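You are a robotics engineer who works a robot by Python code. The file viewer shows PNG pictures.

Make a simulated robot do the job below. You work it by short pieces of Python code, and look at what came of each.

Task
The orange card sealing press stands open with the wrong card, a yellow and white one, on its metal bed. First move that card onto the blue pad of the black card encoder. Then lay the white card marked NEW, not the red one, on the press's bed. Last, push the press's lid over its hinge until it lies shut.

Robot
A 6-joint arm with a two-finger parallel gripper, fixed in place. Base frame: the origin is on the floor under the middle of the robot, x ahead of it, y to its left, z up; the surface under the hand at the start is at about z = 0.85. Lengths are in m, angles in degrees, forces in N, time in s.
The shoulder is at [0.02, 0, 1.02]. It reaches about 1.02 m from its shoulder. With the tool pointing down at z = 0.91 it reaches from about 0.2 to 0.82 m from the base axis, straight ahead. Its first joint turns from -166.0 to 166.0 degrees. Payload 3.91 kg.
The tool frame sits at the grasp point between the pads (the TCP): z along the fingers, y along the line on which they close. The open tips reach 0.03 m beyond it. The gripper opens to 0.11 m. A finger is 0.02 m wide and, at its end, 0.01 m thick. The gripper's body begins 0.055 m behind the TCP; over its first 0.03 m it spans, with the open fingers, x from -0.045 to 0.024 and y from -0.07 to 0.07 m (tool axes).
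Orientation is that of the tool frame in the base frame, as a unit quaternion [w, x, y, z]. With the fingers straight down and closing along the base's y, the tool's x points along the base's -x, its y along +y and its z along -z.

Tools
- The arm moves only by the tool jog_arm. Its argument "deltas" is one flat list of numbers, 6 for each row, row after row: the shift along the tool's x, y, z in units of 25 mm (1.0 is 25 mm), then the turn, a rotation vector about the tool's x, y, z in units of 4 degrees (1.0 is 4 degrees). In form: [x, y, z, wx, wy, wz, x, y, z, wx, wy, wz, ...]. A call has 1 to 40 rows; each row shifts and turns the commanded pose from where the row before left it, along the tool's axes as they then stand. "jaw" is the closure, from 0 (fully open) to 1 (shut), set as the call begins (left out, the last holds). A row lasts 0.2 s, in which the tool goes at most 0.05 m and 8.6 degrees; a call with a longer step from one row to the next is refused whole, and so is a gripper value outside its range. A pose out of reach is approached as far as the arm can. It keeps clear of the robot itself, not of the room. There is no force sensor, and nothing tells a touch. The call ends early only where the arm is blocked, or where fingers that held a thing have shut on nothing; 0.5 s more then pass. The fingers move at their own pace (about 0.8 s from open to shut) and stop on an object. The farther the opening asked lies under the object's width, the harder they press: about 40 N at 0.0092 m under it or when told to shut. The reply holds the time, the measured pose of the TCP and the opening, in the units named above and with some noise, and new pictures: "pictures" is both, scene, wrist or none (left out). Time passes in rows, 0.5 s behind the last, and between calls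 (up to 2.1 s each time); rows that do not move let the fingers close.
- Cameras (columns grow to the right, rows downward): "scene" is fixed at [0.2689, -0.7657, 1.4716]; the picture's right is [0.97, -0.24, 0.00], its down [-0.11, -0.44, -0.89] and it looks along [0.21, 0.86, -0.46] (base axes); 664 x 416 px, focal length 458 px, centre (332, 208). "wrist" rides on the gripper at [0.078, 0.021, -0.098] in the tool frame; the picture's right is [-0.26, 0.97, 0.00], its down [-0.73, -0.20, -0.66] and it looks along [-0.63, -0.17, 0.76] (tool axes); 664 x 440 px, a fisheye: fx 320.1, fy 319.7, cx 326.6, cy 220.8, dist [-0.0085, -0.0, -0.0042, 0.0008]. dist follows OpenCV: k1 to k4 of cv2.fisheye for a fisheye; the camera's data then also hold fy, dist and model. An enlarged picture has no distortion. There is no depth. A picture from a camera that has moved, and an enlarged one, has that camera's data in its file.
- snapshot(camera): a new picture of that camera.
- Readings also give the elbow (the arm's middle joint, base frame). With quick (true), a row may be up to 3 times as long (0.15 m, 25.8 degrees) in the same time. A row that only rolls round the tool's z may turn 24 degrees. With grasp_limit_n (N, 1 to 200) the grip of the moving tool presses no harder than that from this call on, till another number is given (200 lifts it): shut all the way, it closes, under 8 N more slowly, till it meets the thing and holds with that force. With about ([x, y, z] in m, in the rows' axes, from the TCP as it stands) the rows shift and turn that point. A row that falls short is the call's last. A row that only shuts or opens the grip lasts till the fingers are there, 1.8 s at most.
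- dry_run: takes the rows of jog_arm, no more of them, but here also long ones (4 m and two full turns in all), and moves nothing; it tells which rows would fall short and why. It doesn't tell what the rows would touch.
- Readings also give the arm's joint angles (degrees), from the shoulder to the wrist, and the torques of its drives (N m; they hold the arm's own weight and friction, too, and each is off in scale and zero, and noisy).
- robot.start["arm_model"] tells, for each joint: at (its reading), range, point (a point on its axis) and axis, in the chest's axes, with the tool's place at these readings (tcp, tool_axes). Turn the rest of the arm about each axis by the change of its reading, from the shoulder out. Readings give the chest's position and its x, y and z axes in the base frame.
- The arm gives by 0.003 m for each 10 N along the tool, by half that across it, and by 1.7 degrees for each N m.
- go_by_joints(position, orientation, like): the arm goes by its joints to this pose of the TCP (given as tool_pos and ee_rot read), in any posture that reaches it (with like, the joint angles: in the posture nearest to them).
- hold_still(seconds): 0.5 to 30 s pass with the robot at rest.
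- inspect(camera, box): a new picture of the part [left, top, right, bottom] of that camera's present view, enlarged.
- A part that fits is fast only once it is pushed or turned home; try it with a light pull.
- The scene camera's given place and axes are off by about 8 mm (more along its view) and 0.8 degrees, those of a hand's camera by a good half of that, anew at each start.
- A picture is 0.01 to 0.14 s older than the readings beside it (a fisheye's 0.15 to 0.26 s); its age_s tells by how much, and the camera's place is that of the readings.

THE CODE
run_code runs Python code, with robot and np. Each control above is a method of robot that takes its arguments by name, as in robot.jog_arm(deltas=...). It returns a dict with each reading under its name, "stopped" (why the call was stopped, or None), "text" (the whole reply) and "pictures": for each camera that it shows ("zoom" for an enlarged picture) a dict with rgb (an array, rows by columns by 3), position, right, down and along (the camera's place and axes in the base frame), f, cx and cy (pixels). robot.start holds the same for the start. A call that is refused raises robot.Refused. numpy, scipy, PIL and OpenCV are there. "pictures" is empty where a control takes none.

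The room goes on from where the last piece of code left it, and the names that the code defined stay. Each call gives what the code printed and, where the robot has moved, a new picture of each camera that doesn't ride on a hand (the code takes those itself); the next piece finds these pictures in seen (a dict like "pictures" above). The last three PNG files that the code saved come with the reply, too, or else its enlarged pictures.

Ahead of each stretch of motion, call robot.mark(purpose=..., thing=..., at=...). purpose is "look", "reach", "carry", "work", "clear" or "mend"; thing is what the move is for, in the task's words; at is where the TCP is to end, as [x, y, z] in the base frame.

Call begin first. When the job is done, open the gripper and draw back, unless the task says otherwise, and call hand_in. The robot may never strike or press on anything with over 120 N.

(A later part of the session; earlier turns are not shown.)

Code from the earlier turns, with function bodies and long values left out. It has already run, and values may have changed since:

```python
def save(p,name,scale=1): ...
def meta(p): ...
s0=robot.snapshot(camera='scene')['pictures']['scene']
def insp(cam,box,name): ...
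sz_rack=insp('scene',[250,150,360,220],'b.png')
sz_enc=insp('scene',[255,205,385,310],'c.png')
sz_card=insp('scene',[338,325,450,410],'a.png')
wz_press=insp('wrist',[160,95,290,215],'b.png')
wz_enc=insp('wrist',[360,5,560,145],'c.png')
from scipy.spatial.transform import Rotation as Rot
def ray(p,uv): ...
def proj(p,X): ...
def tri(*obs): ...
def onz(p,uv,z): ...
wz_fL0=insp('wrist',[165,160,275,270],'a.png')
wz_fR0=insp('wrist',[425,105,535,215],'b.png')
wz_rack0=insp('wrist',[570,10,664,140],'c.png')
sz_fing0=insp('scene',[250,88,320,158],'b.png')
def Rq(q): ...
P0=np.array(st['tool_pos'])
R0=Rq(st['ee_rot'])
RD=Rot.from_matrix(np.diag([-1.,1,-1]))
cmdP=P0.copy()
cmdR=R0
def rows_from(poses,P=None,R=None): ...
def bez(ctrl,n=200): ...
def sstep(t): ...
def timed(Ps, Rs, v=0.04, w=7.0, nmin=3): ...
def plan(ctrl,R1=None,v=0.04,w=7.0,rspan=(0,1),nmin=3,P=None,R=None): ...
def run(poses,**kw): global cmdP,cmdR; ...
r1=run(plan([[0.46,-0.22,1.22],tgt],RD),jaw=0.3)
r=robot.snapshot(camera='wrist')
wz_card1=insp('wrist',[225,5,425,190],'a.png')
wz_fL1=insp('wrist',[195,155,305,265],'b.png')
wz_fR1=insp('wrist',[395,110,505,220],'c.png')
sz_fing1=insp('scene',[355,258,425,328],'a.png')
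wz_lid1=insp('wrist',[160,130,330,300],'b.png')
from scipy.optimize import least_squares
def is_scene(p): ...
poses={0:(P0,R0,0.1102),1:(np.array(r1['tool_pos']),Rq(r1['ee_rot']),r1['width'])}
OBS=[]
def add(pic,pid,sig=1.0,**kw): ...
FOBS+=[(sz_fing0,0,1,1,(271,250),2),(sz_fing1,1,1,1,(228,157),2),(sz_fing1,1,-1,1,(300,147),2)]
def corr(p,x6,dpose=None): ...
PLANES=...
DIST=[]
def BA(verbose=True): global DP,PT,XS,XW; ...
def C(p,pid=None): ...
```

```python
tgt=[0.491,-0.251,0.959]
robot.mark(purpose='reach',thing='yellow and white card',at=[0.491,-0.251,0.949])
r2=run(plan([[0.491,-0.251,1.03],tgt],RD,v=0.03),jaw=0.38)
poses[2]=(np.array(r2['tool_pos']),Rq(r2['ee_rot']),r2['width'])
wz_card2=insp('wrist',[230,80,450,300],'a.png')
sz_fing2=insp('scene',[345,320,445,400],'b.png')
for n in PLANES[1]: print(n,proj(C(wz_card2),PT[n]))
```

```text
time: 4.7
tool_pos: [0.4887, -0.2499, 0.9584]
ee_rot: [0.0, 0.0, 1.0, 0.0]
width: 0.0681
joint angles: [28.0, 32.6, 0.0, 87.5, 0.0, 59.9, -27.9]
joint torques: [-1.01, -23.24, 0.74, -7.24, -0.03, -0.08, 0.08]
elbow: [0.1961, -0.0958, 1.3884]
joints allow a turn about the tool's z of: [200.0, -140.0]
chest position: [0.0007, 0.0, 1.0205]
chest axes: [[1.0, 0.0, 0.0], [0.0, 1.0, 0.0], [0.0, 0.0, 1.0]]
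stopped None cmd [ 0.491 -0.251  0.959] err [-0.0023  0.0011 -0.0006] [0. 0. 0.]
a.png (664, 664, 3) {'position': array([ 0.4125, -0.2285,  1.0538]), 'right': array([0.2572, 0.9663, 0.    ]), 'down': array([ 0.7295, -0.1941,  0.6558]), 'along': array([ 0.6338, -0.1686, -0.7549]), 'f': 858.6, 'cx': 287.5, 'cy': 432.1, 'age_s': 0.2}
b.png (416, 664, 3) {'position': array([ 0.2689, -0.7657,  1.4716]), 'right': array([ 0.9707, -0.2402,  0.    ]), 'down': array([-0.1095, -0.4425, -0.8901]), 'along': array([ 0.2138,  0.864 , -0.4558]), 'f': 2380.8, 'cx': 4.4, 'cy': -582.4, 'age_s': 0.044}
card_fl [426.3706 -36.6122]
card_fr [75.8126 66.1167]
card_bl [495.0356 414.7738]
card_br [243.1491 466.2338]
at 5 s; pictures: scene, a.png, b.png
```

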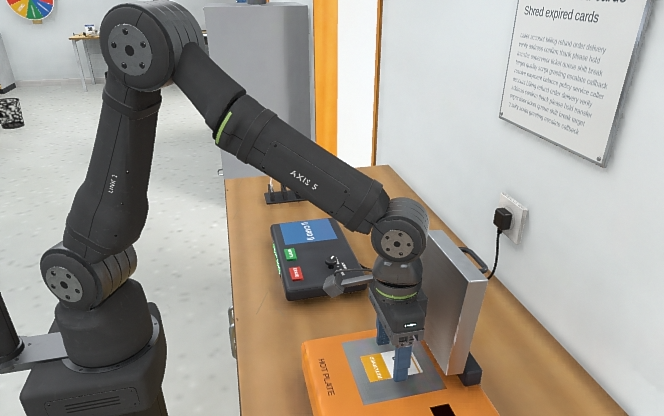

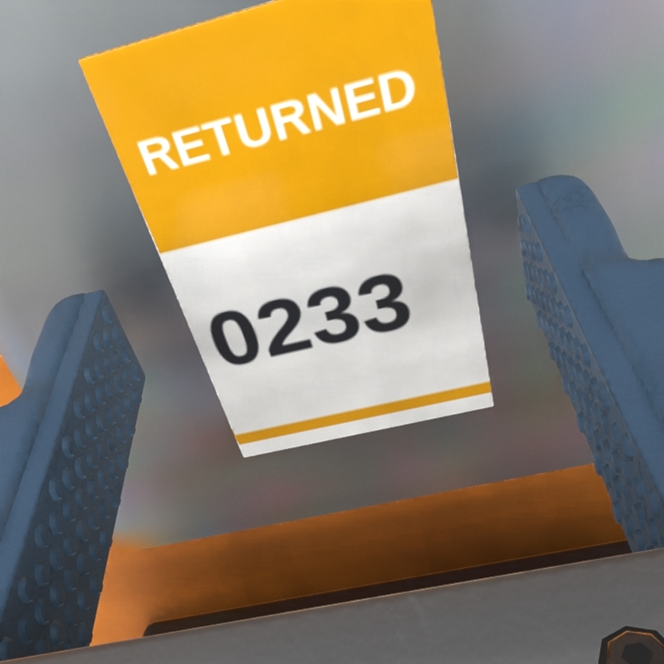

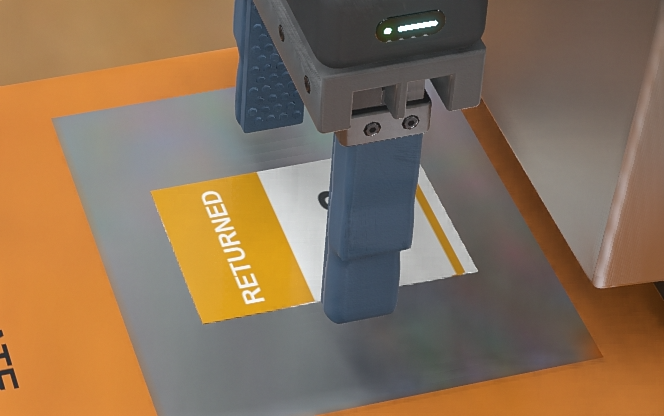

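```python
add(wz_card2,2,1.0,card_fr=(79,60),card_bl=(493,406),card_br=(244,458))
FOBS+=[(wz_card2,2,1,-1,(104,290),2),(wz_card2,2,-1,-1,(146,377),2),(wz_card2,2,1,1,(516,187),2),(sz_fing2,2,1,1,(243,133),2),(sz_fing2,2,-1,1,(304,124),2)]
DIST+=[('card_fl','card_fr',0.054),('card_bl','card_br',0.054)]
BA()
c=corr(wz_card2,XW)
for uv in [(79,60),(493,406),(244,458)]: print([onz(c,uv,z) for z in (0.918,0.919,0.92)])
AM=robot.start['arm_model']
def fk(q,allpts=False):
    Rm=np.eye(3);t=np.zeros(3);pts=[];axs=[]
    for i in range(7):
        a=np.array(AM['axis'][i]);p=np.array(AM['point'][i])
        pts.append(Rm@p+t+[0,0,1.02]);axs.append(Rm@a)
        if np.linalg.norm(a)<.5: continue
        Ri=Rot.from_rotvec(a/np.linalg.norm(a)*np.radians(q[i]-AM['at'][i])).as_matrix()
        t=Rm@(p-Ri@p)+t;Rm=Rm@Ri
    P=Rm@np.array(AM['tcp'])+t+[0,0,1.02];R=Rot.from_matrix(Rm@np.array(AM['tool_axes']).T)
    return (P,R,np.array(pts),np.array(axs)) if allpts else (P,R)
for r in (r1,r2): print(fk(r['joint angles'])[0])
```

```text
cost 58.968600676395866 90 max 4.320766737076724 115 ab [0.0098 0.0012]
W [-0.0057  0.0038  0.0003] [ 0.3747 -0.34    0.3606]
S [ 0.0068 -0.0011  0.0147] [ 0.5868 -0.7381  0.0489]
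0 [-0.0001  0.0002  0.0001] [ 0.0108  0.0603 -0.0123]
1 [-0.0002  0.     -0.0005] [-0.0043  0.0155 -0.0092]
2 [ 0.0003 -0.0002  0.0004] [ 0.0261 -0.0637  0.0186]
bed_bl [ 0.5547 -0.1856  0.9194] [0.0007 0.0006 0.0007]
bed_br [ 0.5545 -0.3156  0.9194] [0.0007 0.0006 0.0007]
bed_fl [ 0.4246 -0.1847  0.9194] [0.0005 0.0004 0.0007]
bed_fr [ 0.4244 -0.3155  0.9194] [0.0005 0.0005 0.0007]
card_bl [ 0.5327 -0.2235  0.9192] [0.0006 0.0004 0.0007]
card_br [ 0.5329 -0.2774  0.9192] [0.0006 0.0004 0.0007]
card_fl [ 0.4468 -0.2232  0.9192] [0.0005 0.0004 0.0007]
card_fr [ 0.4468 -0.2771  0.9192] [0.0005 0.0004 0.0007]
disp_bl [ 0.5449 -0.3411  0.9197] [0.0007 0.0006 0.0008]
disp_br [ 0.5447 -0.4212  0.9197] [0.0008 0.0008 0.0008]
disp_fl [ 0.5151 -0.3409  0.9197] [0.0006 0.0005 0.0008]
disp_fr [ 0.5149 -0.4208  0.9197] [0.0007 0.0008 0.0008]
pad_bl [0.5144 0.3111 0.8906] [0.0018 0.002  0.0023]
pad_br [0.5144 0.201  0.8906] [0.0016 0.0015 0.0022]
pad_fl [0.3839 0.311  0.8907] [0.0014 0.002  0.0023]
pad_fr [0.3838 0.2007 0.8906] [0.0012 0.0015 0.0022]
[array([ 0.4466, -0.2772,  0.918 ]), array([ 0.4464, -0.2769,  0.919 ]), array([ 0.4462, -0.2766,  0.92  ])]
[array([ 0.5325, -0.2235,  0.918 ]), array([ 0.5317, -0.2236,  0.919 ]), array([ 0.5308, -0.2236,  0.92  ])]
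[array([ 0.5328, -0.2773,  0.918 ]), array([ 0.5319, -0.277 ,  0.919 ]), array([ 0.5311, -0.2767,  0.92  ])]
[ 0.478  -0.2466  1.0784]
[ 0.4898 -0.2498  0.9584]
at 5 s; pictures: none, as the robot has not moved
```

```python
r3=run(plan([[0.491,-0.2513,0.9475]],RD,v=0.008))
poses[3]=(np.array(r3['tool_pos']),Rq(r3['ee_rot']),r3['width'])
print(fk(r3['joint angles'])[0])
wz_card3=insp('wrist',[220,70,460,310],'a.png')
sz_fing3=insp('scene',[365,335,435,395],'b.png')
```

```text
time: 5.8
tool_pos: [0.4905, -0.2499, 0.9495]
ee_rot: [0.001, 0.0, 1.0, 0.0]
width: 0.0681
joint angles: [28.0, 33.4, 0.0, 87.7, 0.0, 58.8, -28.0]
joint torques: [-0.84, -18.99, 1.02, -6.68, -0.12, -0.51, 0.04]
elbow: [0.2016, -0.0985, 1.3844]
joints allow a turn about the tool's z of: [200.0, -140.0]
chest position: [0.0006, 0.0001, 1.0205]
chest axes: [[1.0, 0.0, 0.0001], [0.0, 1.0, -0.0001], [-0.0001, 0.0001, 1.0]]
stopped None cmd [ 0.491  -0.2513  0.9475] err [-0.0005  0.0014  0.002 ] [ 0.     -0.1146  0.    ]
[ 0.4911 -0.2505  0.9498]
a.png (664, 664, 3) {'position': array([ 0.4131, -0.2288,  1.0462]), 'right': array([0.2587, 0.966 , 0.0008]), 'down': array([ 0.7294, -0.1959,  0.6554]), 'along': array([ 0.6333, -0.169 , -0.7552]), 'f': 770.9, 'cx': 290.5, 'cy': 425.4, 'age_s': 0.176}
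b.png (416, 664, 3) {'position': array([ 0.2689, -0.7657,  1.4716]), 'right': array([ 0.9707, -0.2402,  0.    ]), 'down': array([-0.1095, -0.4425, -0.8901]), 'along': array([ 0.2138,  0.864 , -0.4558]), 'f': 3174.4, 'cx': -139.5, 'cy': -880.5, 'age_s': 0.02}
at 6 s; pictures: scene, a.png, b.png
```

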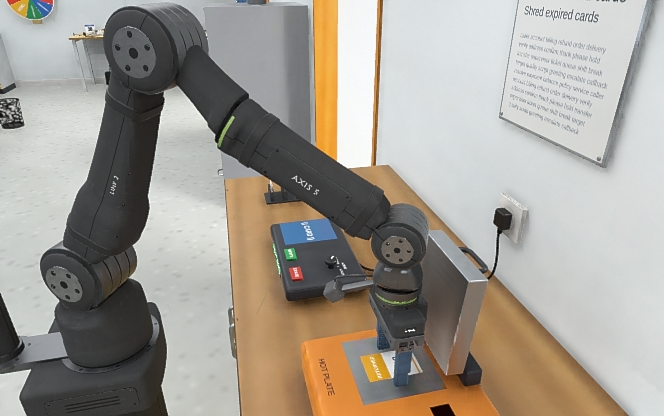

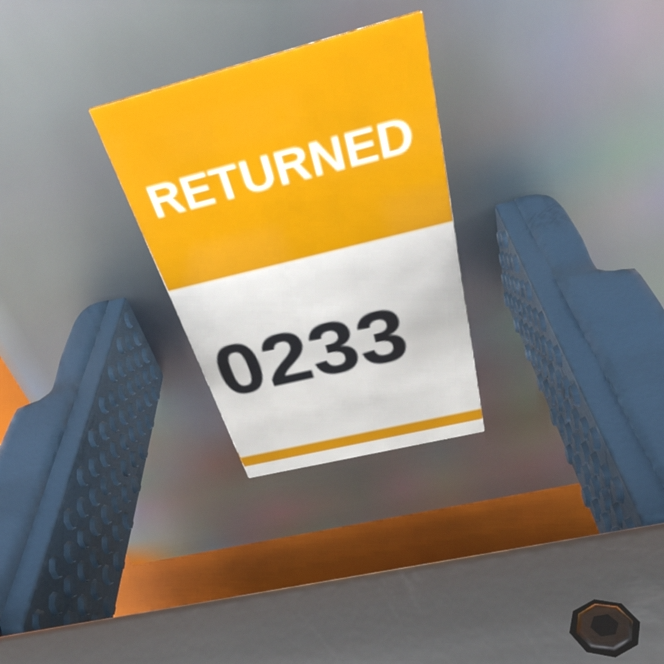

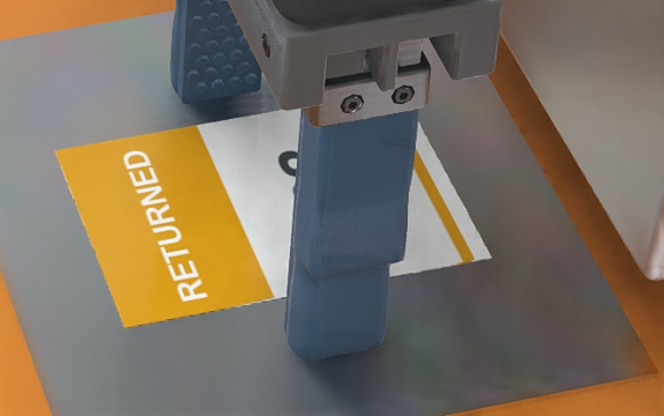

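```python
r4=run([(cmdP,cmdR)],jaw=1.0,grasp_limit_n=15)
wz_card4=insp('wrist',[220,70,460,310],'a.png')
sz_fing4=insp('scene',[365,335,435,395],'b.png')
```

```text
time: 7.7
tool_pos: [0.491, -0.2509, 0.9497]
ee_rot: [0.0, 0.0, 1.0, 0.0]
width: 0.0533
joint angles: [28.1, 33.5, 0.0, 87.5, 0.0, 59.0, -28.1]
joint torques: [-0.83, -17.37, 0.85, -4.96, -0.02, -0.4, 0.04]
elbow: [0.2016, -0.0985, 1.3844]
joints allow a turn about the tool's z of: [200.0, -140.0]
chest position: [0.0005, 0.0001, 1.0205]
chest axes: [[1.0, 0.0, 0.0002], [0.0, 1.0, -0.0001], [-0.0002, 0.0001, 1.0]]
stopped None cmd [ 0.491  -0.2513  0.9475] err [0.     0.0004 0.0022] [0. 0. 0.]
a.png (664, 664, 3) {'position': array([ 0.4121, -0.2297,  1.0461]), 'right': array([ 0.2585,  0.966 , -0.0004]), 'down': array([ 0.7291, -0.1948,  0.6561]), 'along': array([ 0.6337, -0.1699, -0.7547]), 'f': 770.9, 'cx': 290.5, 'cy': 425.4, 'age_s': 0.175}
b.png (416, 664, 3) {'position': array([ 0.2689, -0.7657,  1.4716]), 'right': array([ 0.9707, -0.2402,  0.    ]), 'down': array([-0.1095, -0.4425, -0.8901]), 'along': array([ 0.2138,  0.864 , -0.4558]), 'f': 3174.4, 'cx': -139.5, 'cy': -880.5, 'age_s': 0.019}
at 8 s; pictures: scene, a.png, b.png
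```

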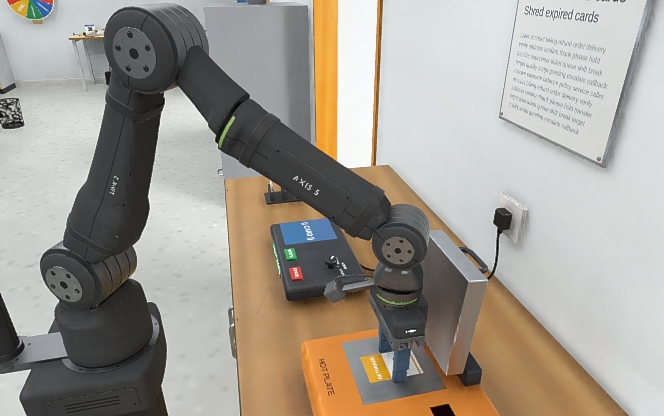

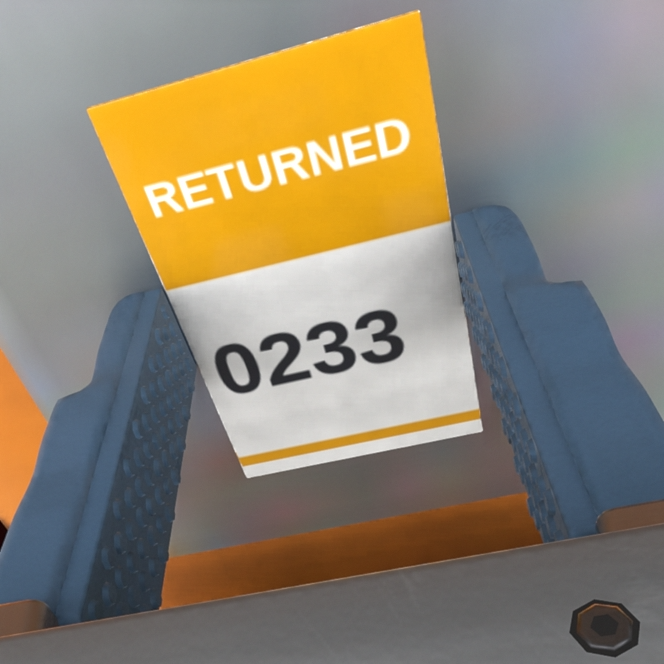

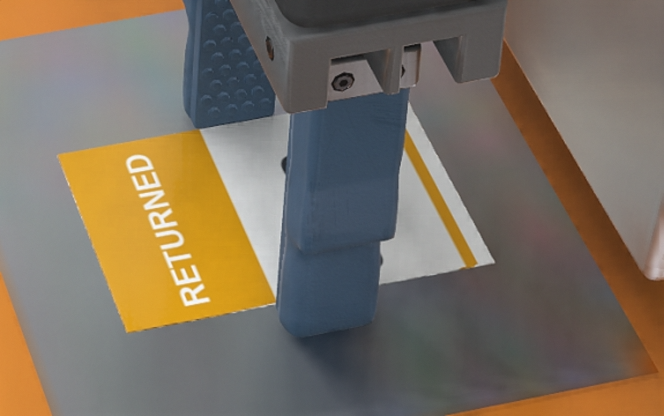

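```python
robot.mark(purpose='carry',thing='yellow and white card',at=[0.450,0.255,0.921])
r5=run(plan([[0.491,-0.2513,0.965],[0.489,-0.247,0.975]],RD,v=0.02))
wz_card5=insp('wrist',[220,70,460,310],'a.png')
sz_fing5=insp('scene',[355,320,445,395],'b.png')
```

```text
time: 9.2
tool_pos: [0.4881, -0.2469, 0.9751]
ee_rot: [0.001, 0.0, 1.0, 0.0]
width: 0.0532
joint angles: [27.8, 31.0, 0.0, 87.3, 0.0, 61.5, -27.8]
joint torques: [-0.04, -23.22, 1.07, -7.64, 0.02, 0.02, -0.02]
elbow: [0.1911, -0.0913, 1.394]
joints allow a turn about the tool's z of: [200.0, -140.0]
chest position: [0.0007, 0.0, 1.0205]
chest axes: [[1.0, 0.0, -0.0001], [0.0, 1.0, 0.0], [0.0001, 0.0, 1.0]]
stopped None cmd [ 0.489 -0.247  0.975] err [-0.0009  0.0001  0.0001] [ 0.     -0.1146  0.    ]
a.png (664, 664, 3) {'position': array([ 0.41  , -0.2241,  1.0698]), 'right': array([0.2594, 0.9657, 0.0002]), 'down': array([ 0.7284, -0.1959,  0.6565]), 'along': array([ 0.6341, -0.1701, -0.7543]), 'f': 770.9, 'cx': 290.5, 'cy': 425.4, 'age_s': 0.174}
b.png (416, 664, 3) {'position': array([ 0.2689, -0.7657,  1.4716]), 'right': array([ 0.9707, -0.2402,  0.    ]), 'down': array([-0.1095, -0.4425, -0.8901]), 'along': array([ 0.2138,  0.864 , -0.4558]), 'f': 2539.5, 'cx': -45.2, 'cy': -621.2, 'age_s': 0.019}
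at 9 s; pictures: scene, a.png, b.png
```

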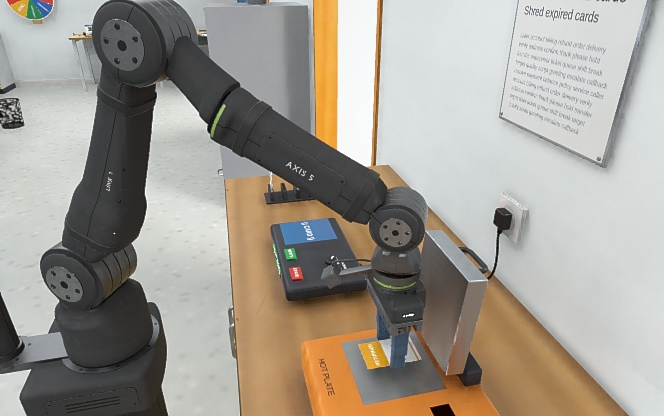

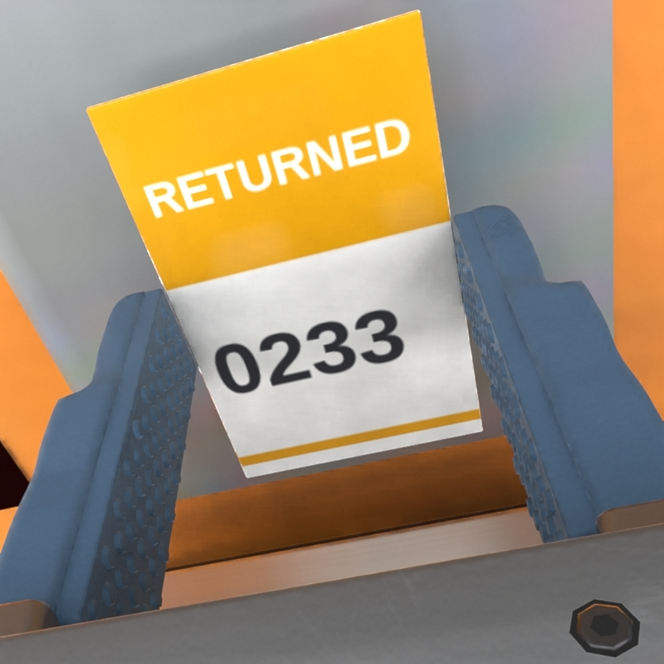

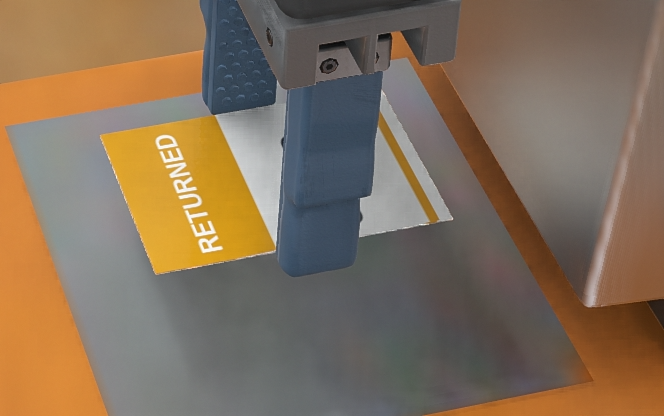

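```python
r6=run(plan([[0.48,-0.22,1.02],[0.45,0.22,1.04],[0.45,0.255,0.96]],RD,v=0.04))
poses[6]=(np.array(r6['tool_pos']),Rq(r6['ee_rot']),r6['width'])
w6=robot.snapshot(camera='wrist')['pictures']['wrist'];save(w6,'w.png',2)
wz_pad6=insp('wrist',[180,20,490,290],'a.png')
```

```text
time: 13.1
tool_pos: [0.4485, 0.2558, 0.9611]
ee_rot: [0.001, 0.0, 1.0, 0.0]
width: 0.0532
joint angles: [-30.8, 28.8, 0.0, 93.1, -0.1, 58.0, 30.9]
joint torques: [-0.31, -21.38, 1.12, -7.23, 0.1, -0.09, 0.0]
elbow: [0.1691, 0.0892, 1.4009]
joints allow a turn about the tool's z of: [140.0, -200.0]
chest position: [0.0007, 0.0, 1.0205]
chest axes: [[1.0, 0.0, 0.0], [0.0, 1.0, 0.0], [0.0, 0.0, 1.0]]
stopped None cmd [0.45  0.255 0.96 ] err [-0.0015  0.0008  0.0011] [ 0.     -0.1146  0.    ]
a.png (664, 664, 3) {'position': array([0.3706, 0.2772, 1.0569]), 'right': array([ 0.2599,  0.9657, -0.0002]), 'down': array([ 0.729 , -0.196 ,  0.6559]), 'along': array([ 0.6334, -0.1706, -0.7548]), 'f': 529.5, 'cx': 309.7, 'cy': 485.5, 'age_s': 0.172}
at 13 s; pictures: scene, w.png, a.png
```

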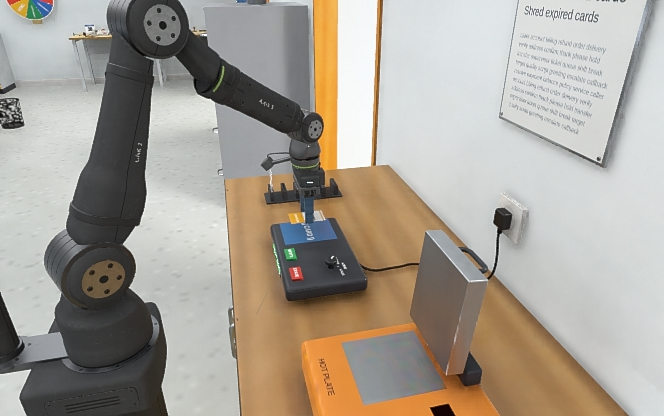

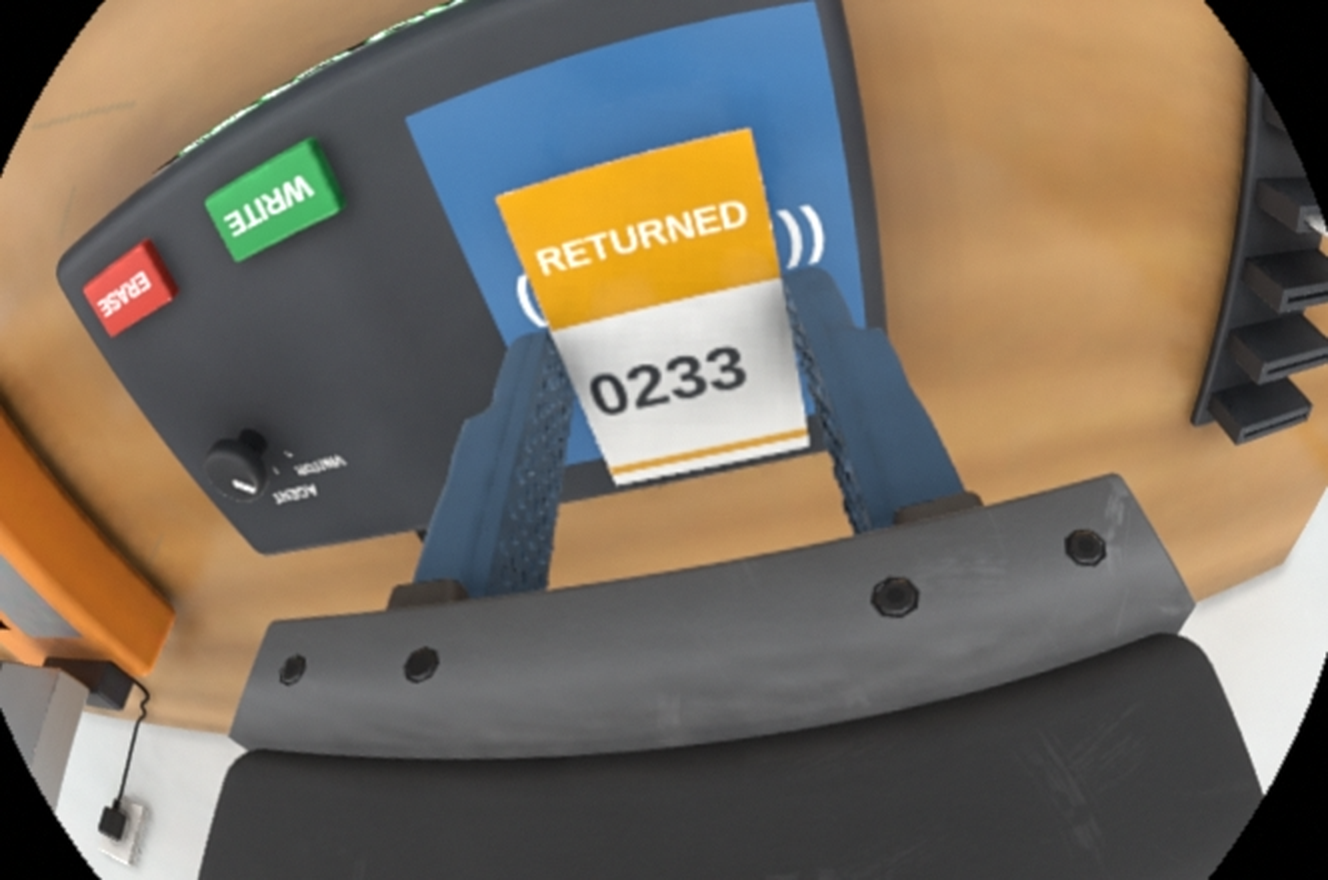

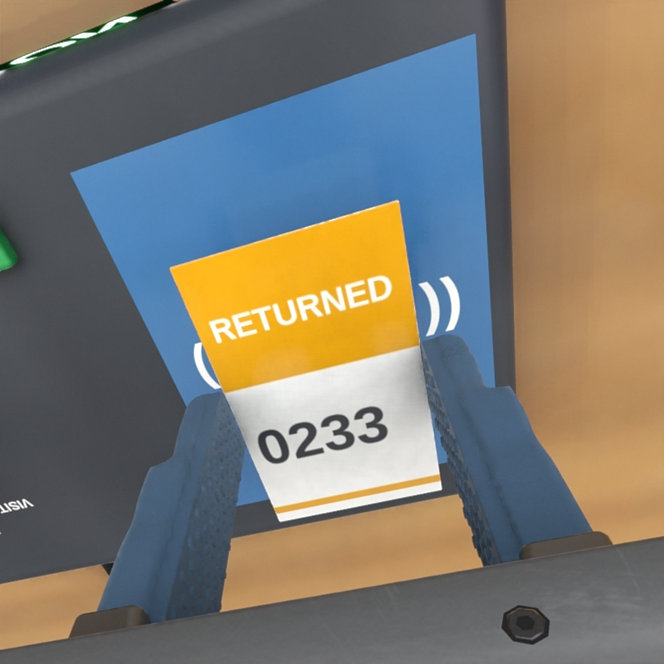

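```python
add(wz_pad6,6,1.0,pad_fl=(476,34),pad_fr=(70,173))
add(wz_card3,3,1.0,card_fl=(422,11),card_fr=(89,109),card_bl=(484,431),card_br=(249,478))
BA()
wz_rack6=insp('wrist',[585,90,664,230],'a.png')
wz_lid6=insp('wrist',[0,270,100,400],'b.png')
```

```text
cost 64.0254351444352 102 max 4.205575812563438 127 ab [0.0098 0.0011]
W [-0.0055  0.0038  0.0007] [ 0.3817 -0.3789  0.296 ]
S [ 0.0077 -0.0008  0.0153] [ 0.6122 -0.8111  0.0406]
0 [-0.0001  0.0001  0.0001] [ 0.0033  0.0544 -0.0048]
1 [-0.0002  0.     -0.0002] [-0.0143  0.0041 -0.0089]
2 [ 0.0002 -0.0003  0.0009] [ 0.0076 -0.0884  0.015 ]
3 [ 0.      0.0002 -0.0007] [0.0196 0.0542 0.0085]
6 [ 0.0001  0.     -0.    ] [ 0.0007 -0.0081  0.0053]
bed_bl [ 0.5544 -0.1858  0.9199] [0.0006 0.0005 0.0007]
bed_br [ 0.5543 -0.3156  0.92  ] [0.0006 0.0005 0.0007]
bed_fl [ 0.4246 -0.185   0.9199] [0.0004 0.0004 0.0007]
bed_fr [ 0.4245 -0.3156  0.9199] [0.0005 0.0004 0.0007]
card_bl [ 0.5325 -0.2236  0.9198] [0.0005 0.0003 0.0006]
card_br [ 0.5327 -0.2775  0.9198] [0.0005 0.0003 0.0007]
card_fl [ 0.4468 -0.2234  0.9198] [0.0004 0.0003 0.0006]
card_fr [ 0.4467 -0.2773  0.9199] [0.0004 0.0003 0.0006]
disp_bl [ 0.5448 -0.3411  0.9204] [0.0006 0.0005 0.0008]
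disp_br [ 0.5447 -0.4211  0.9203] [0.0007 0.0007 0.0008]
disp_fl [ 0.515  -0.3409  0.9203] [0.0005 0.0004 0.0008]
disp_fr [ 0.5149 -0.4208  0.9203] [0.0006 0.0007 0.0008]
pad_bl [0.5133 0.3092 0.892 ] [0.001  0.0009 0.0011]
pad_br [0.5135 0.1995 0.892 ] [0.0009 0.0008 0.0011]
pad_fl [0.3834 0.309  0.892 ] [0.0006 0.0006 0.0011]
pad_fr [0.3832 0.1991 0.892 ] [0.0006 0.0005 0.0011]
a.png (664, 664, 3) {'position': array([0.3706, 0.2772, 1.0569]), 'right': array([ 0.2599,  0.9657, -0.0002]), 'down': array([ 0.729 , -0.196 ,  0.6559]), 'along': array([ 0.6334, -0.1706, -0.7548]), 'f': 302.5, 'cx': 15.0, 'cy': 648.7, 'age_s': 0.172}
b.png (664, 664, 3) {'position': array([0.3706, 0.2772, 1.0569]), 'right': array([ 0.2599,  0.9657, -0.0002]), 'down': array([ 0.729 , -0.196 ,  0.6559]), 'along': array([ 0.6334, -0.1706, -0.7548]), 'f': 339.6, 'cx': 728.2, 'cy': -64.5, 'age_s': 0.172}
at 13 s; pictures: a.png, b.png
```

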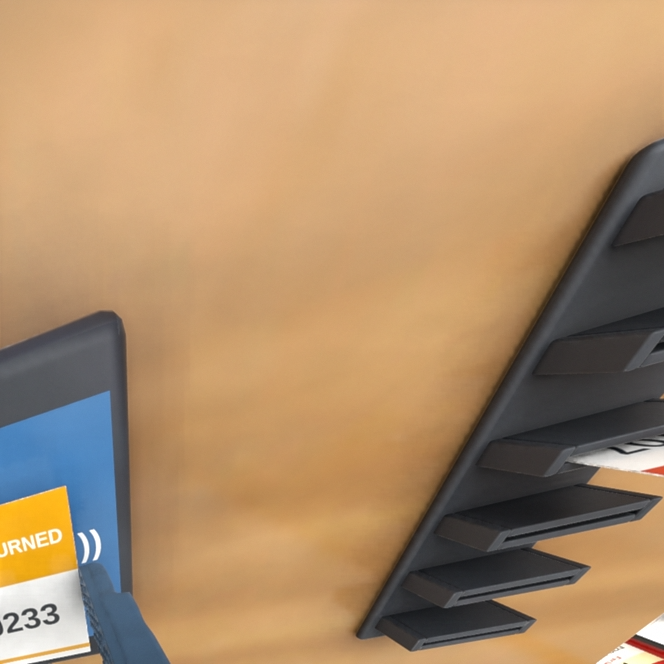

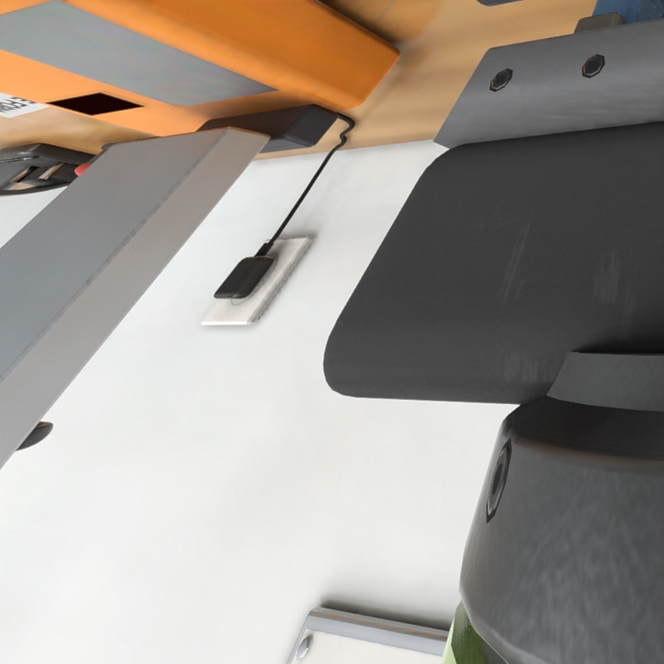

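```python
robot.mark(purpose='carry',thing='yellow and white card',at=[0.4495,0.2535,0.9215])
r7=run(plan([[0.4497,0.2535,0.9215]],RD,v=0.015))
poses[7]=(np.array(r7['tool_pos']),Rq(r7['ee_rot']),r7['width'])
wz_pad7=insp('wrist',[150,0,520,300],'a.png')
for n in PLANES[2]: print(n,proj(C(wz_pad7),PT[n]))
# rack
cs=C(sz_rack);c0=C(wz_rack0,0);c6=C(wz_rack6,6)
print('slot6 top near front',tri((cs,(507,219)),(c6,(412,652)),(c0,(358,628))))
print('slot6 top far front',tri((cs,(479,169)),(c6,(535,620)),(c0,(432,604))))
print('slot4 top near front',tri((cs,(358,233)),(c6,(499,533)),(c0,(407,550))))
print('slot4 top far front',tri((cs,(333,183)),(c6,(662,496)),(c0,(479,525))))
print('red top near',tri((cs,(292,126)),(c0,(503,514))))
print('red top far',tri((cs,(274,94)),(c0,(581,493))))
print('white top near',tri((cs,(134,139)),(c0,(586,393))))
```

```text
time: 15.5
tool_pos: [0.4495, 0.2541, 0.9209]
ee_rot: [0.001, 0.001, 1.0, 0.0]
width: 0.0532
joint angles: [-30.6, 32.1, 0.0, 95.0, 0.0, 52.8, 30.7]
joint torques: [-0.64, -21.8, 1.0, -7.21, 0.01, -0.04, 0.02]
elbow: [0.1886, 0.1006, 1.3919]
joints allow a turn about the tool's z of: [140.0, -200.0]
chest position: [0.0007, 0.0, 1.0205]
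chest axes: [[1.0, 0.0, 0.0], [0.0, 1.0, 0.0], [0.0, 0.0, 1.0]]
stopped None cmd [0.4497 0.2535 0.9215] err [-0.0002  0.0006 -0.0006] [ 0.     -0.1146  0.1146]
a.png (664, 664, 3) {'position': array([0.37  , 0.2755, 1.0184]), 'right': array([ 0.259 ,  0.9659, -0.0011]), 'down': array([ 0.7291, -0.1948,  0.6561]), 'along': array([ 0.6334, -0.1707, -0.7547]), 'f': 402.7, 'cx': 311.1, 'cy': 474.7, 'age_s': 0.188}
pad_fl [482.8804 132.9827]
pad_fr [ 89.9188 264.456 ]
pad_bl [483.118  501.7337]
pad_br [252.2108 543.9942]
slot6 top near front (array([0.5801, 0.4986, 0.899 ]), [0.0043, 0.0016, 0.0038])
slot6 top far front (array([0.5802, 0.5777, 0.891 ]), [0.0003, 0.0005, 0.0003])
slot4 top near front (array([0.5035, 0.5142, 0.8898]), [0.002, 0.0013, 0.003])
slot4 top far front (array([0.4979, 0.5698, 0.8945]), [0.0007, 0.0006, 0.0006])
red top near (array([0.4679, 0.5087, 0.9539]), [0.0009, 0.0009])
red top far (array([0.4688, 0.5692, 0.9486]), [0.0002, 0.0002])
white top near (array([0.3893, 0.5063, 0.9563]), [0.0002, 0.0002])
at 15 s; pictures: scene, a.png
```

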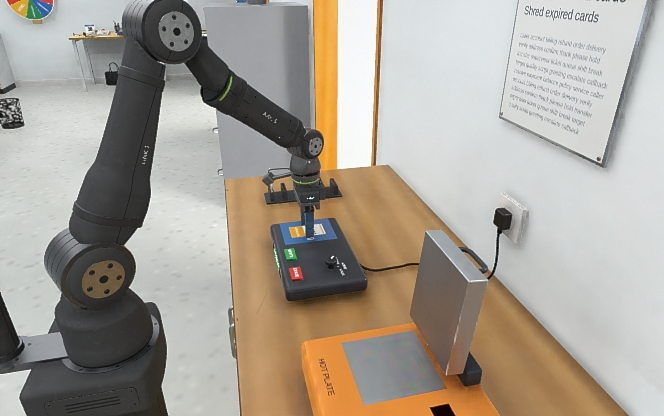

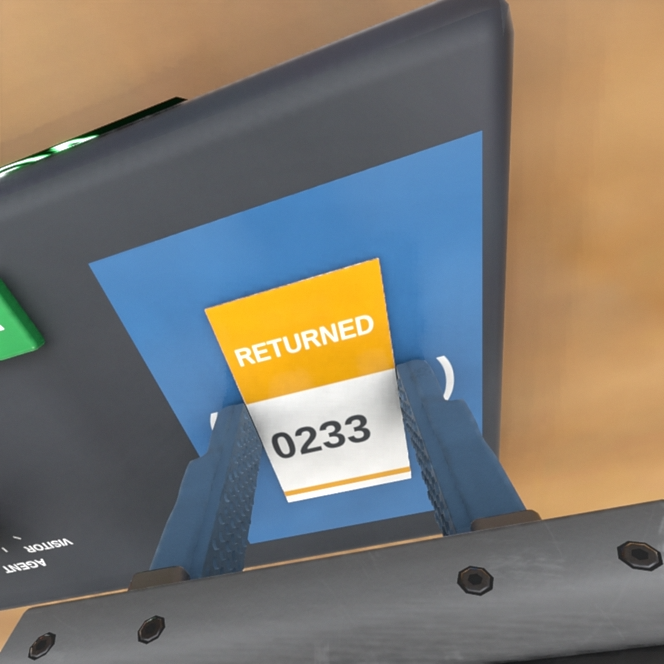

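```python
IDX=[0,1,3,4,5,6]
def ik(P,R,q0):
    def f(x):
        q=np.zeros(7);q[IDX]=x;p,r=fk(q)
        return np.r_[p-P,0.3*(R.inv()*r).as_rotvec()]
    s=least_squares(f,np.array(q0,float)[IDX]);q=np.zeros(7);q[IDX]=s.x
    return q,s.cost
RH=Rot.from_matrix(np.array([[0,0,1],[0,-1,0],[1,0,0.]]).T)
q7=np.array(r7['joint angles'])
pre=np.array([0.305,0.539,0.945])
for q0 in ([-70,40,0,90,80,80,100],[-70,40,0,90,-80,80,100],[-70,40,0,90,80,80,-100],[-70,40,0,90,-80,80,-100]):
    print(ik(pre,RH,q0))
def boxpts(lo,hi,n=4):
    return np.array(np.meshgrid(*[np.linspace(a,b,n) for a,b in zip(lo,hi)])).reshape(3,-1).T
def hand(w):
    return np.vstack([boxpts([-.01,w/2,-.055],[.01,w/2+.012,.03]),boxpts([-.01,-w/2-.012,-.055],[.01,-w/2,.03]),boxpts([-.045,-.07,-.11],[.03,.07,-.055],7),boxpts([-.045,-.05,-.25],[.045,.05,-.11],6),boxpts([.06,0,-.14],[.115,.05,-.085])])
OB={'table':([.24,-1,0],[.86,.72,.85]),'enc':([.36,.02,.85],[.54,.32,.893]),'knob':([.46,.09,.85],[.5,.13,.92]),'rack':([.365,.49,.85],[.6,.585,.893]),'new':([.387,.51,.85],[.391,.567,.952]),'red':([.466,.51,.85],[.47,.567,.952]),'press':([.35,-.44,.85],[.62,-.16,.92]),'lid':([.555,-.325,.92],[.64,-.175,1.11])}
def clear(pl,w,obs=None):
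    out={}
    for k,(lo,hi) in (obs or OB).items():
        m=9
        for p,r in pl:
            X=p+r.apply(hand(w)); m=min(m,np.linalg.norm(np.maximum(0,np.maximum(np.array(lo)-X,X-np.array(hi))),axis=1).min())
        out[k]=round(float(m),3)
    return out
```

```text
(array([-81.5554,  55.4289,   0.    ,  87.6845,  83.2272, -84.9418, 143.4182]), np.float64(1.8730419037976445e-23))
(array([-81.552 ,  55.428 ,   0.    ,  87.6837, -96.7702,  84.9477, -36.5821]), np.float64(6.698924746062127e-25))
(array([-81.552 ,  55.428 ,   0.    ,  87.6837, -96.7702,  84.9477, -36.5821]), np.float64(7.590049289356275e-22))
(array([-81.552 ,  55.428 ,   0.    ,  87.6837, -96.7702,  84.9477, -36.5821]), np.float64(4.903568356841288e-18))
at 15 s; pictures: none, as the robot has not moved
```

```python
def planj(ctrl,R1,qa,qb,v=0.04,w=7.8,rspan=(0,1),P=None,R=None):
    P=cmdP if P is None else P; R=cmdR if R is None else R
    Ps=bez([P]+list(ctrl),120); t=np.linspace(0,1,len(Ps)); s=sstep((t-rspan[0])/(rspan[1]-rspan[0]))
    qa=ik(Ps[0],R,qa)[0];qb=ik(Ps[-1],R1,qb)[0]
    Rs=[fk(qa+(qb-qa)*x)[1] for x in s];Rs[0]=R;Rs[-1]=R1
    return timed(Ps,Rs,v,w)
def showq(pl,q):
    for p,r in pl:
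        q,c=ik(p,r,q);print(p,np.round(q[IDX],0),'' if c<1e-9 else 'X')
qH=np.array([-81.5,55.4,0,87.7,-96.8,84.9,-36.6])
pre=np.array([0.305,0.539,0.93])
pl=planj([[0.45,0.2535,1.03],[0.30,0.40,1.08],[0.27,0.539,0.96],pre],RH,q7,qH,rspan=(0.03,0.97))
print(len(pl),clear(pl[3:],0.075));showq(pl,q7)
print(robot.dry_run(deltas=rows_from(pl))['text'])
```

```text
28 {'table': 0.035, 'enc': 0.059, 'knob': 0.109, 'rack': 0.04, 'new': 0.052, 'red': 0.118, 'press': 0.388, 'lid': 0.408}
[0.4495 0.2537 0.928 ] [-31.  32.  95.   0.  54.  31.] 
[0.4465 0.2568 0.9471] [-31.  30.  94.  -0.  56.  31.] 
[0.4366 0.2674 0.9717] [-34.  28.  92.  -3.  61.  29.] 
[0.4258 0.2794 0.987 ] [-37.  27.  91.  -6.  65.  27.] 
[0.416  0.2908 0.997 ] [-40.  27.  89.  -9.  69.  24.] 
[0.4068 0.3019 1.0043] [-43.  28.  88. -12.  72.  21.] 
[0.398  0.3129 1.0097] [-46.  28.  87. -15.  75.  18.] 
[0.3895 0.3239 1.0138] [-49.  29.  86. -18.  77.  15.] 
[0.3814 0.3347 1.0168] [-51.  30.  85. -21.  79.  12.] 
[0.3735 0.3456 1.0188] [-54.  31.  85. -25.  81.   8.] 
[0.366  0.3565 1.02  ] [-57.  32.  84. -28.  83.   5.] 
[0.3586 0.3673 1.0205] [-60.  33.  84. -31.  84.   1.] 
[0.3516 0.3782 1.0202] [-62.  34.  83. -35.  85.  -2.] 
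[0.3447 0.3892 1.0193] [-65.  35.  83. -38.  86.  -6.] 
[0.3382 0.4002 1.0178] [-67.  36.  83. -42.  87.  -9.] 
[0.3319 0.4113 1.0156] [-69.  37.  83. -45.  88. -13.] 
[0.3258 0.4225 1.0129] [-71.  39.  83. -49.  88. -16.] 
[0.3201 0.4338 1.0094] [-73.  40.  84. -53.  88. -19.] 
[0.3146 0.4452 1.0053] [-75.  41.  84. -57.  88. -22.] 
[0.3096 0.4567 1.0005] [-77.  43.  85. -62.  88. -25.] 
[0.3049 0.4685 0.9949] [-79.  44.  85. -66.  87. -28.] 
[0.3007 0.4804 0.9883] [-80.  46.  86. -71.  87. -30.] 
[0.2972 0.4925 0.9807] [-81.  47.  87. -76.  86. -32.] 
[0.2945 0.505  0.9717] [-82.  49.  88. -82.  86. -34.] 
[0.2933 0.5181 0.9606] [-83.  52.  88. -88.  86. -35.] 
[0.2947 0.5299 0.948 ] [-83.  54.  88. -93.  86. -36.] 
[0.3007 0.538  0.9347] [-82.  57.  88. -96.  85. -36.] 
[0.305 0.539 0.93 ] [-82.  57.  87. -97.  85. -35.] 
every row is in reach
at 15 s; pictures: scene
```

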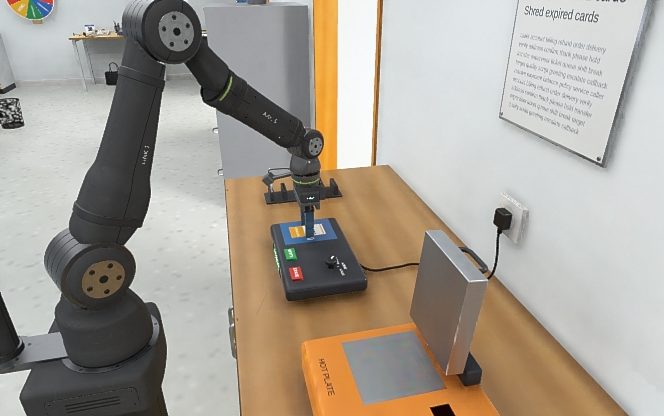

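```python
up=[0.4497,0.2535,0.945]
robot.mark(purpose='clear',thing='yellow and white card',at=up)
r8=run([(cmdP,cmdR)]*3+plan([up],RD,v=0.03),jaw=0.3)
wz_pad8=insp('wrist',[150,0,520,300],'a.png')
```

```text
time: 17.7
tool_pos: [0.4493, 0.2551, 0.9447]
ee_rot: [0.001, 0.001, 1.0, 0.0]
width: 0.0774
joint angles: [-30.6, 30.1, 0.0, 94.1, 0.0, 55.7, 30.7]
joint torques: [-1.05, -21.64, 1.02, -7.63, 0.05, -0.04, 0.04]
elbow: [0.1786, 0.0941, 1.3991]
joints allow a turn about the tool's z of: [140.0, -200.0]
chest position: [0.0007, 0.0, 1.0205]
chest axes: [[1.0, 0.0, 0.0001], [0.0, 1.0, 0.0], [-0.0001, 0.0, 1.0]]
stopped None cmd [0.4497 0.2535 0.945 ] err [-0.0004  0.0016 -0.0003] [ 0.     -0.1146  0.1146]
a.png (664, 664, 3) {'position': array([0.371 , 0.2771, 1.04  ]), 'right': array([0.2604, 0.9655, 0.0007]), 'down': array([ 0.7273, -0.1966,  0.6575]), 'along': array([ 0.635 , -0.1707, -0.7535]), 'f': 402.7, 'cx': 311.1, 'cy': 474.7, 'age_s': 0.204}
at 18 s; pictures: scene, a.png
```

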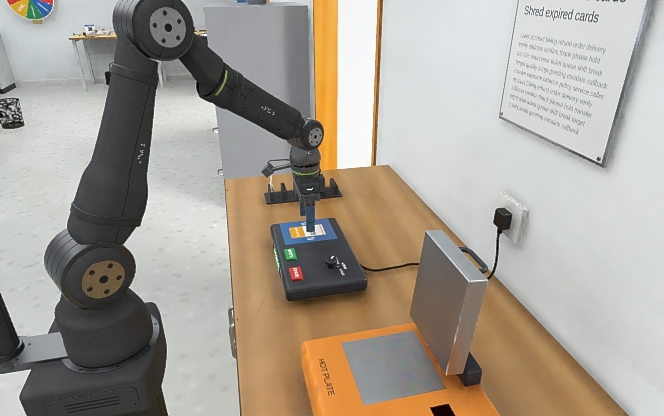

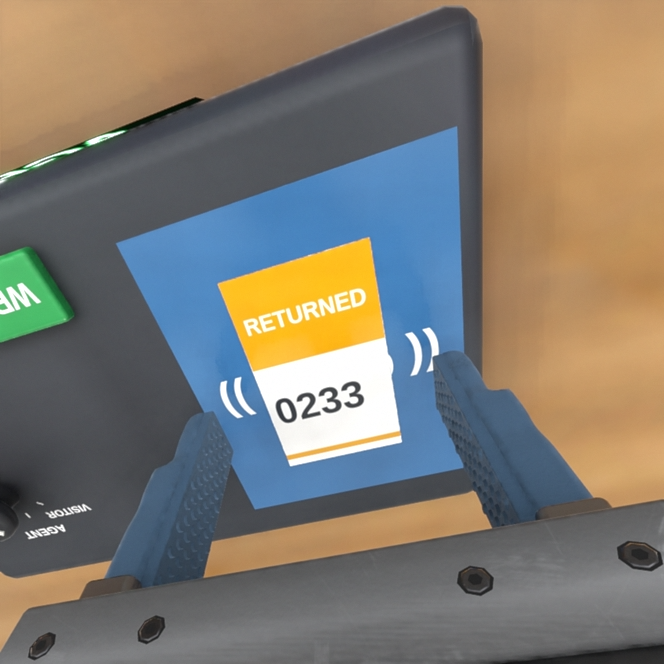

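```python
pre=np.array([0.31,0.539,0.93])
pl=planj([[0.44,0.265,1.02],[0.31,0.40,1.06],[0.275,0.539,0.955],pre],RH,q7,qH,rspan=(0.0,0.97),w=8.2)
print(len(pl),clear(pl[2:],0.077))
robot.mark(purpose='reach',thing='white card marked NEW',at=[0.361,0.539,0.92])
r9=run(pl)
poses[9]=(np.array(r9['tool_pos']),Rq(r9['ee_rot']),r9['width'])
w9=robot.snapshot(camera='wrist')['pictures']['wrist'];save(w9,'w.png',2)
wz_new9=insp('wrist',[225,50,435,260],'a.png')
sz_new9=insp('scene',[190,140,310,215],'b.png')
```

```text
26 {'table': 0.035, 'enc': 0.054, 'knob': 0.099, 'rack': 0.037, 'new': 0.043, 'red': 0.109, 'press': 0.38, 'lid': 0.396}
time: 23.4
tool_pos: [0.3092, 0.5375, 0.9319]
ee_rot: [0.0, 0.707, -0.001, 0.707]
width: 0.0774
joint angles: [-81.2, 57.0, 0.0, 87.4, -97.1, 84.9, -35.1]
joint torques: [-0.22, -29.18, 0.76, -4.77, -0.61, 0.76, 0.01]
elbow: [0.0692, 0.3318, 1.273]
joints allow a turn about the tool's z of: [200.0, -130.0]
chest position: [0.0007, 0.0, 1.0205]
chest axes: [[1.0, 0.0, 0.0], [0.0, 1.0, 0.0], [0.0, 0.0, 1.0]]
stopped None cmd [0.31  0.539 0.93 ] err [-0.0008 -0.0015  0.0019] [-0.081  0.     0.081]
a.png (664, 664, 3) {'position': array([0.2109, 0.5176, 1.0084]), 'right': array([-0.0004, -0.9662, -0.2577]), 'down': array([-0.656 ,  0.1947, -0.7292]), 'along': array([ 0.7547,  0.1689, -0.634 ]), 'f': 871.7, 'cx': 319.9, 'cy': 547.0, 'age_s': 0.184}
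b.png (416, 664, 3) {'position': array([ 0.2689, -0.7657,  1.4716]), 'right': array([ 0.9707, -0.2402,  0.    ]), 'down': array([-0.1095, -0.4425, -0.8901]), 'along': array([ 0.2138,  0.864 , -0.4558]), 'f': 2533.4, 'cx': 785.7, 'cy': 376.8, 'age_s': 0.029}
at 23 s; pictures: scene, w.png, a.png, b.png
```

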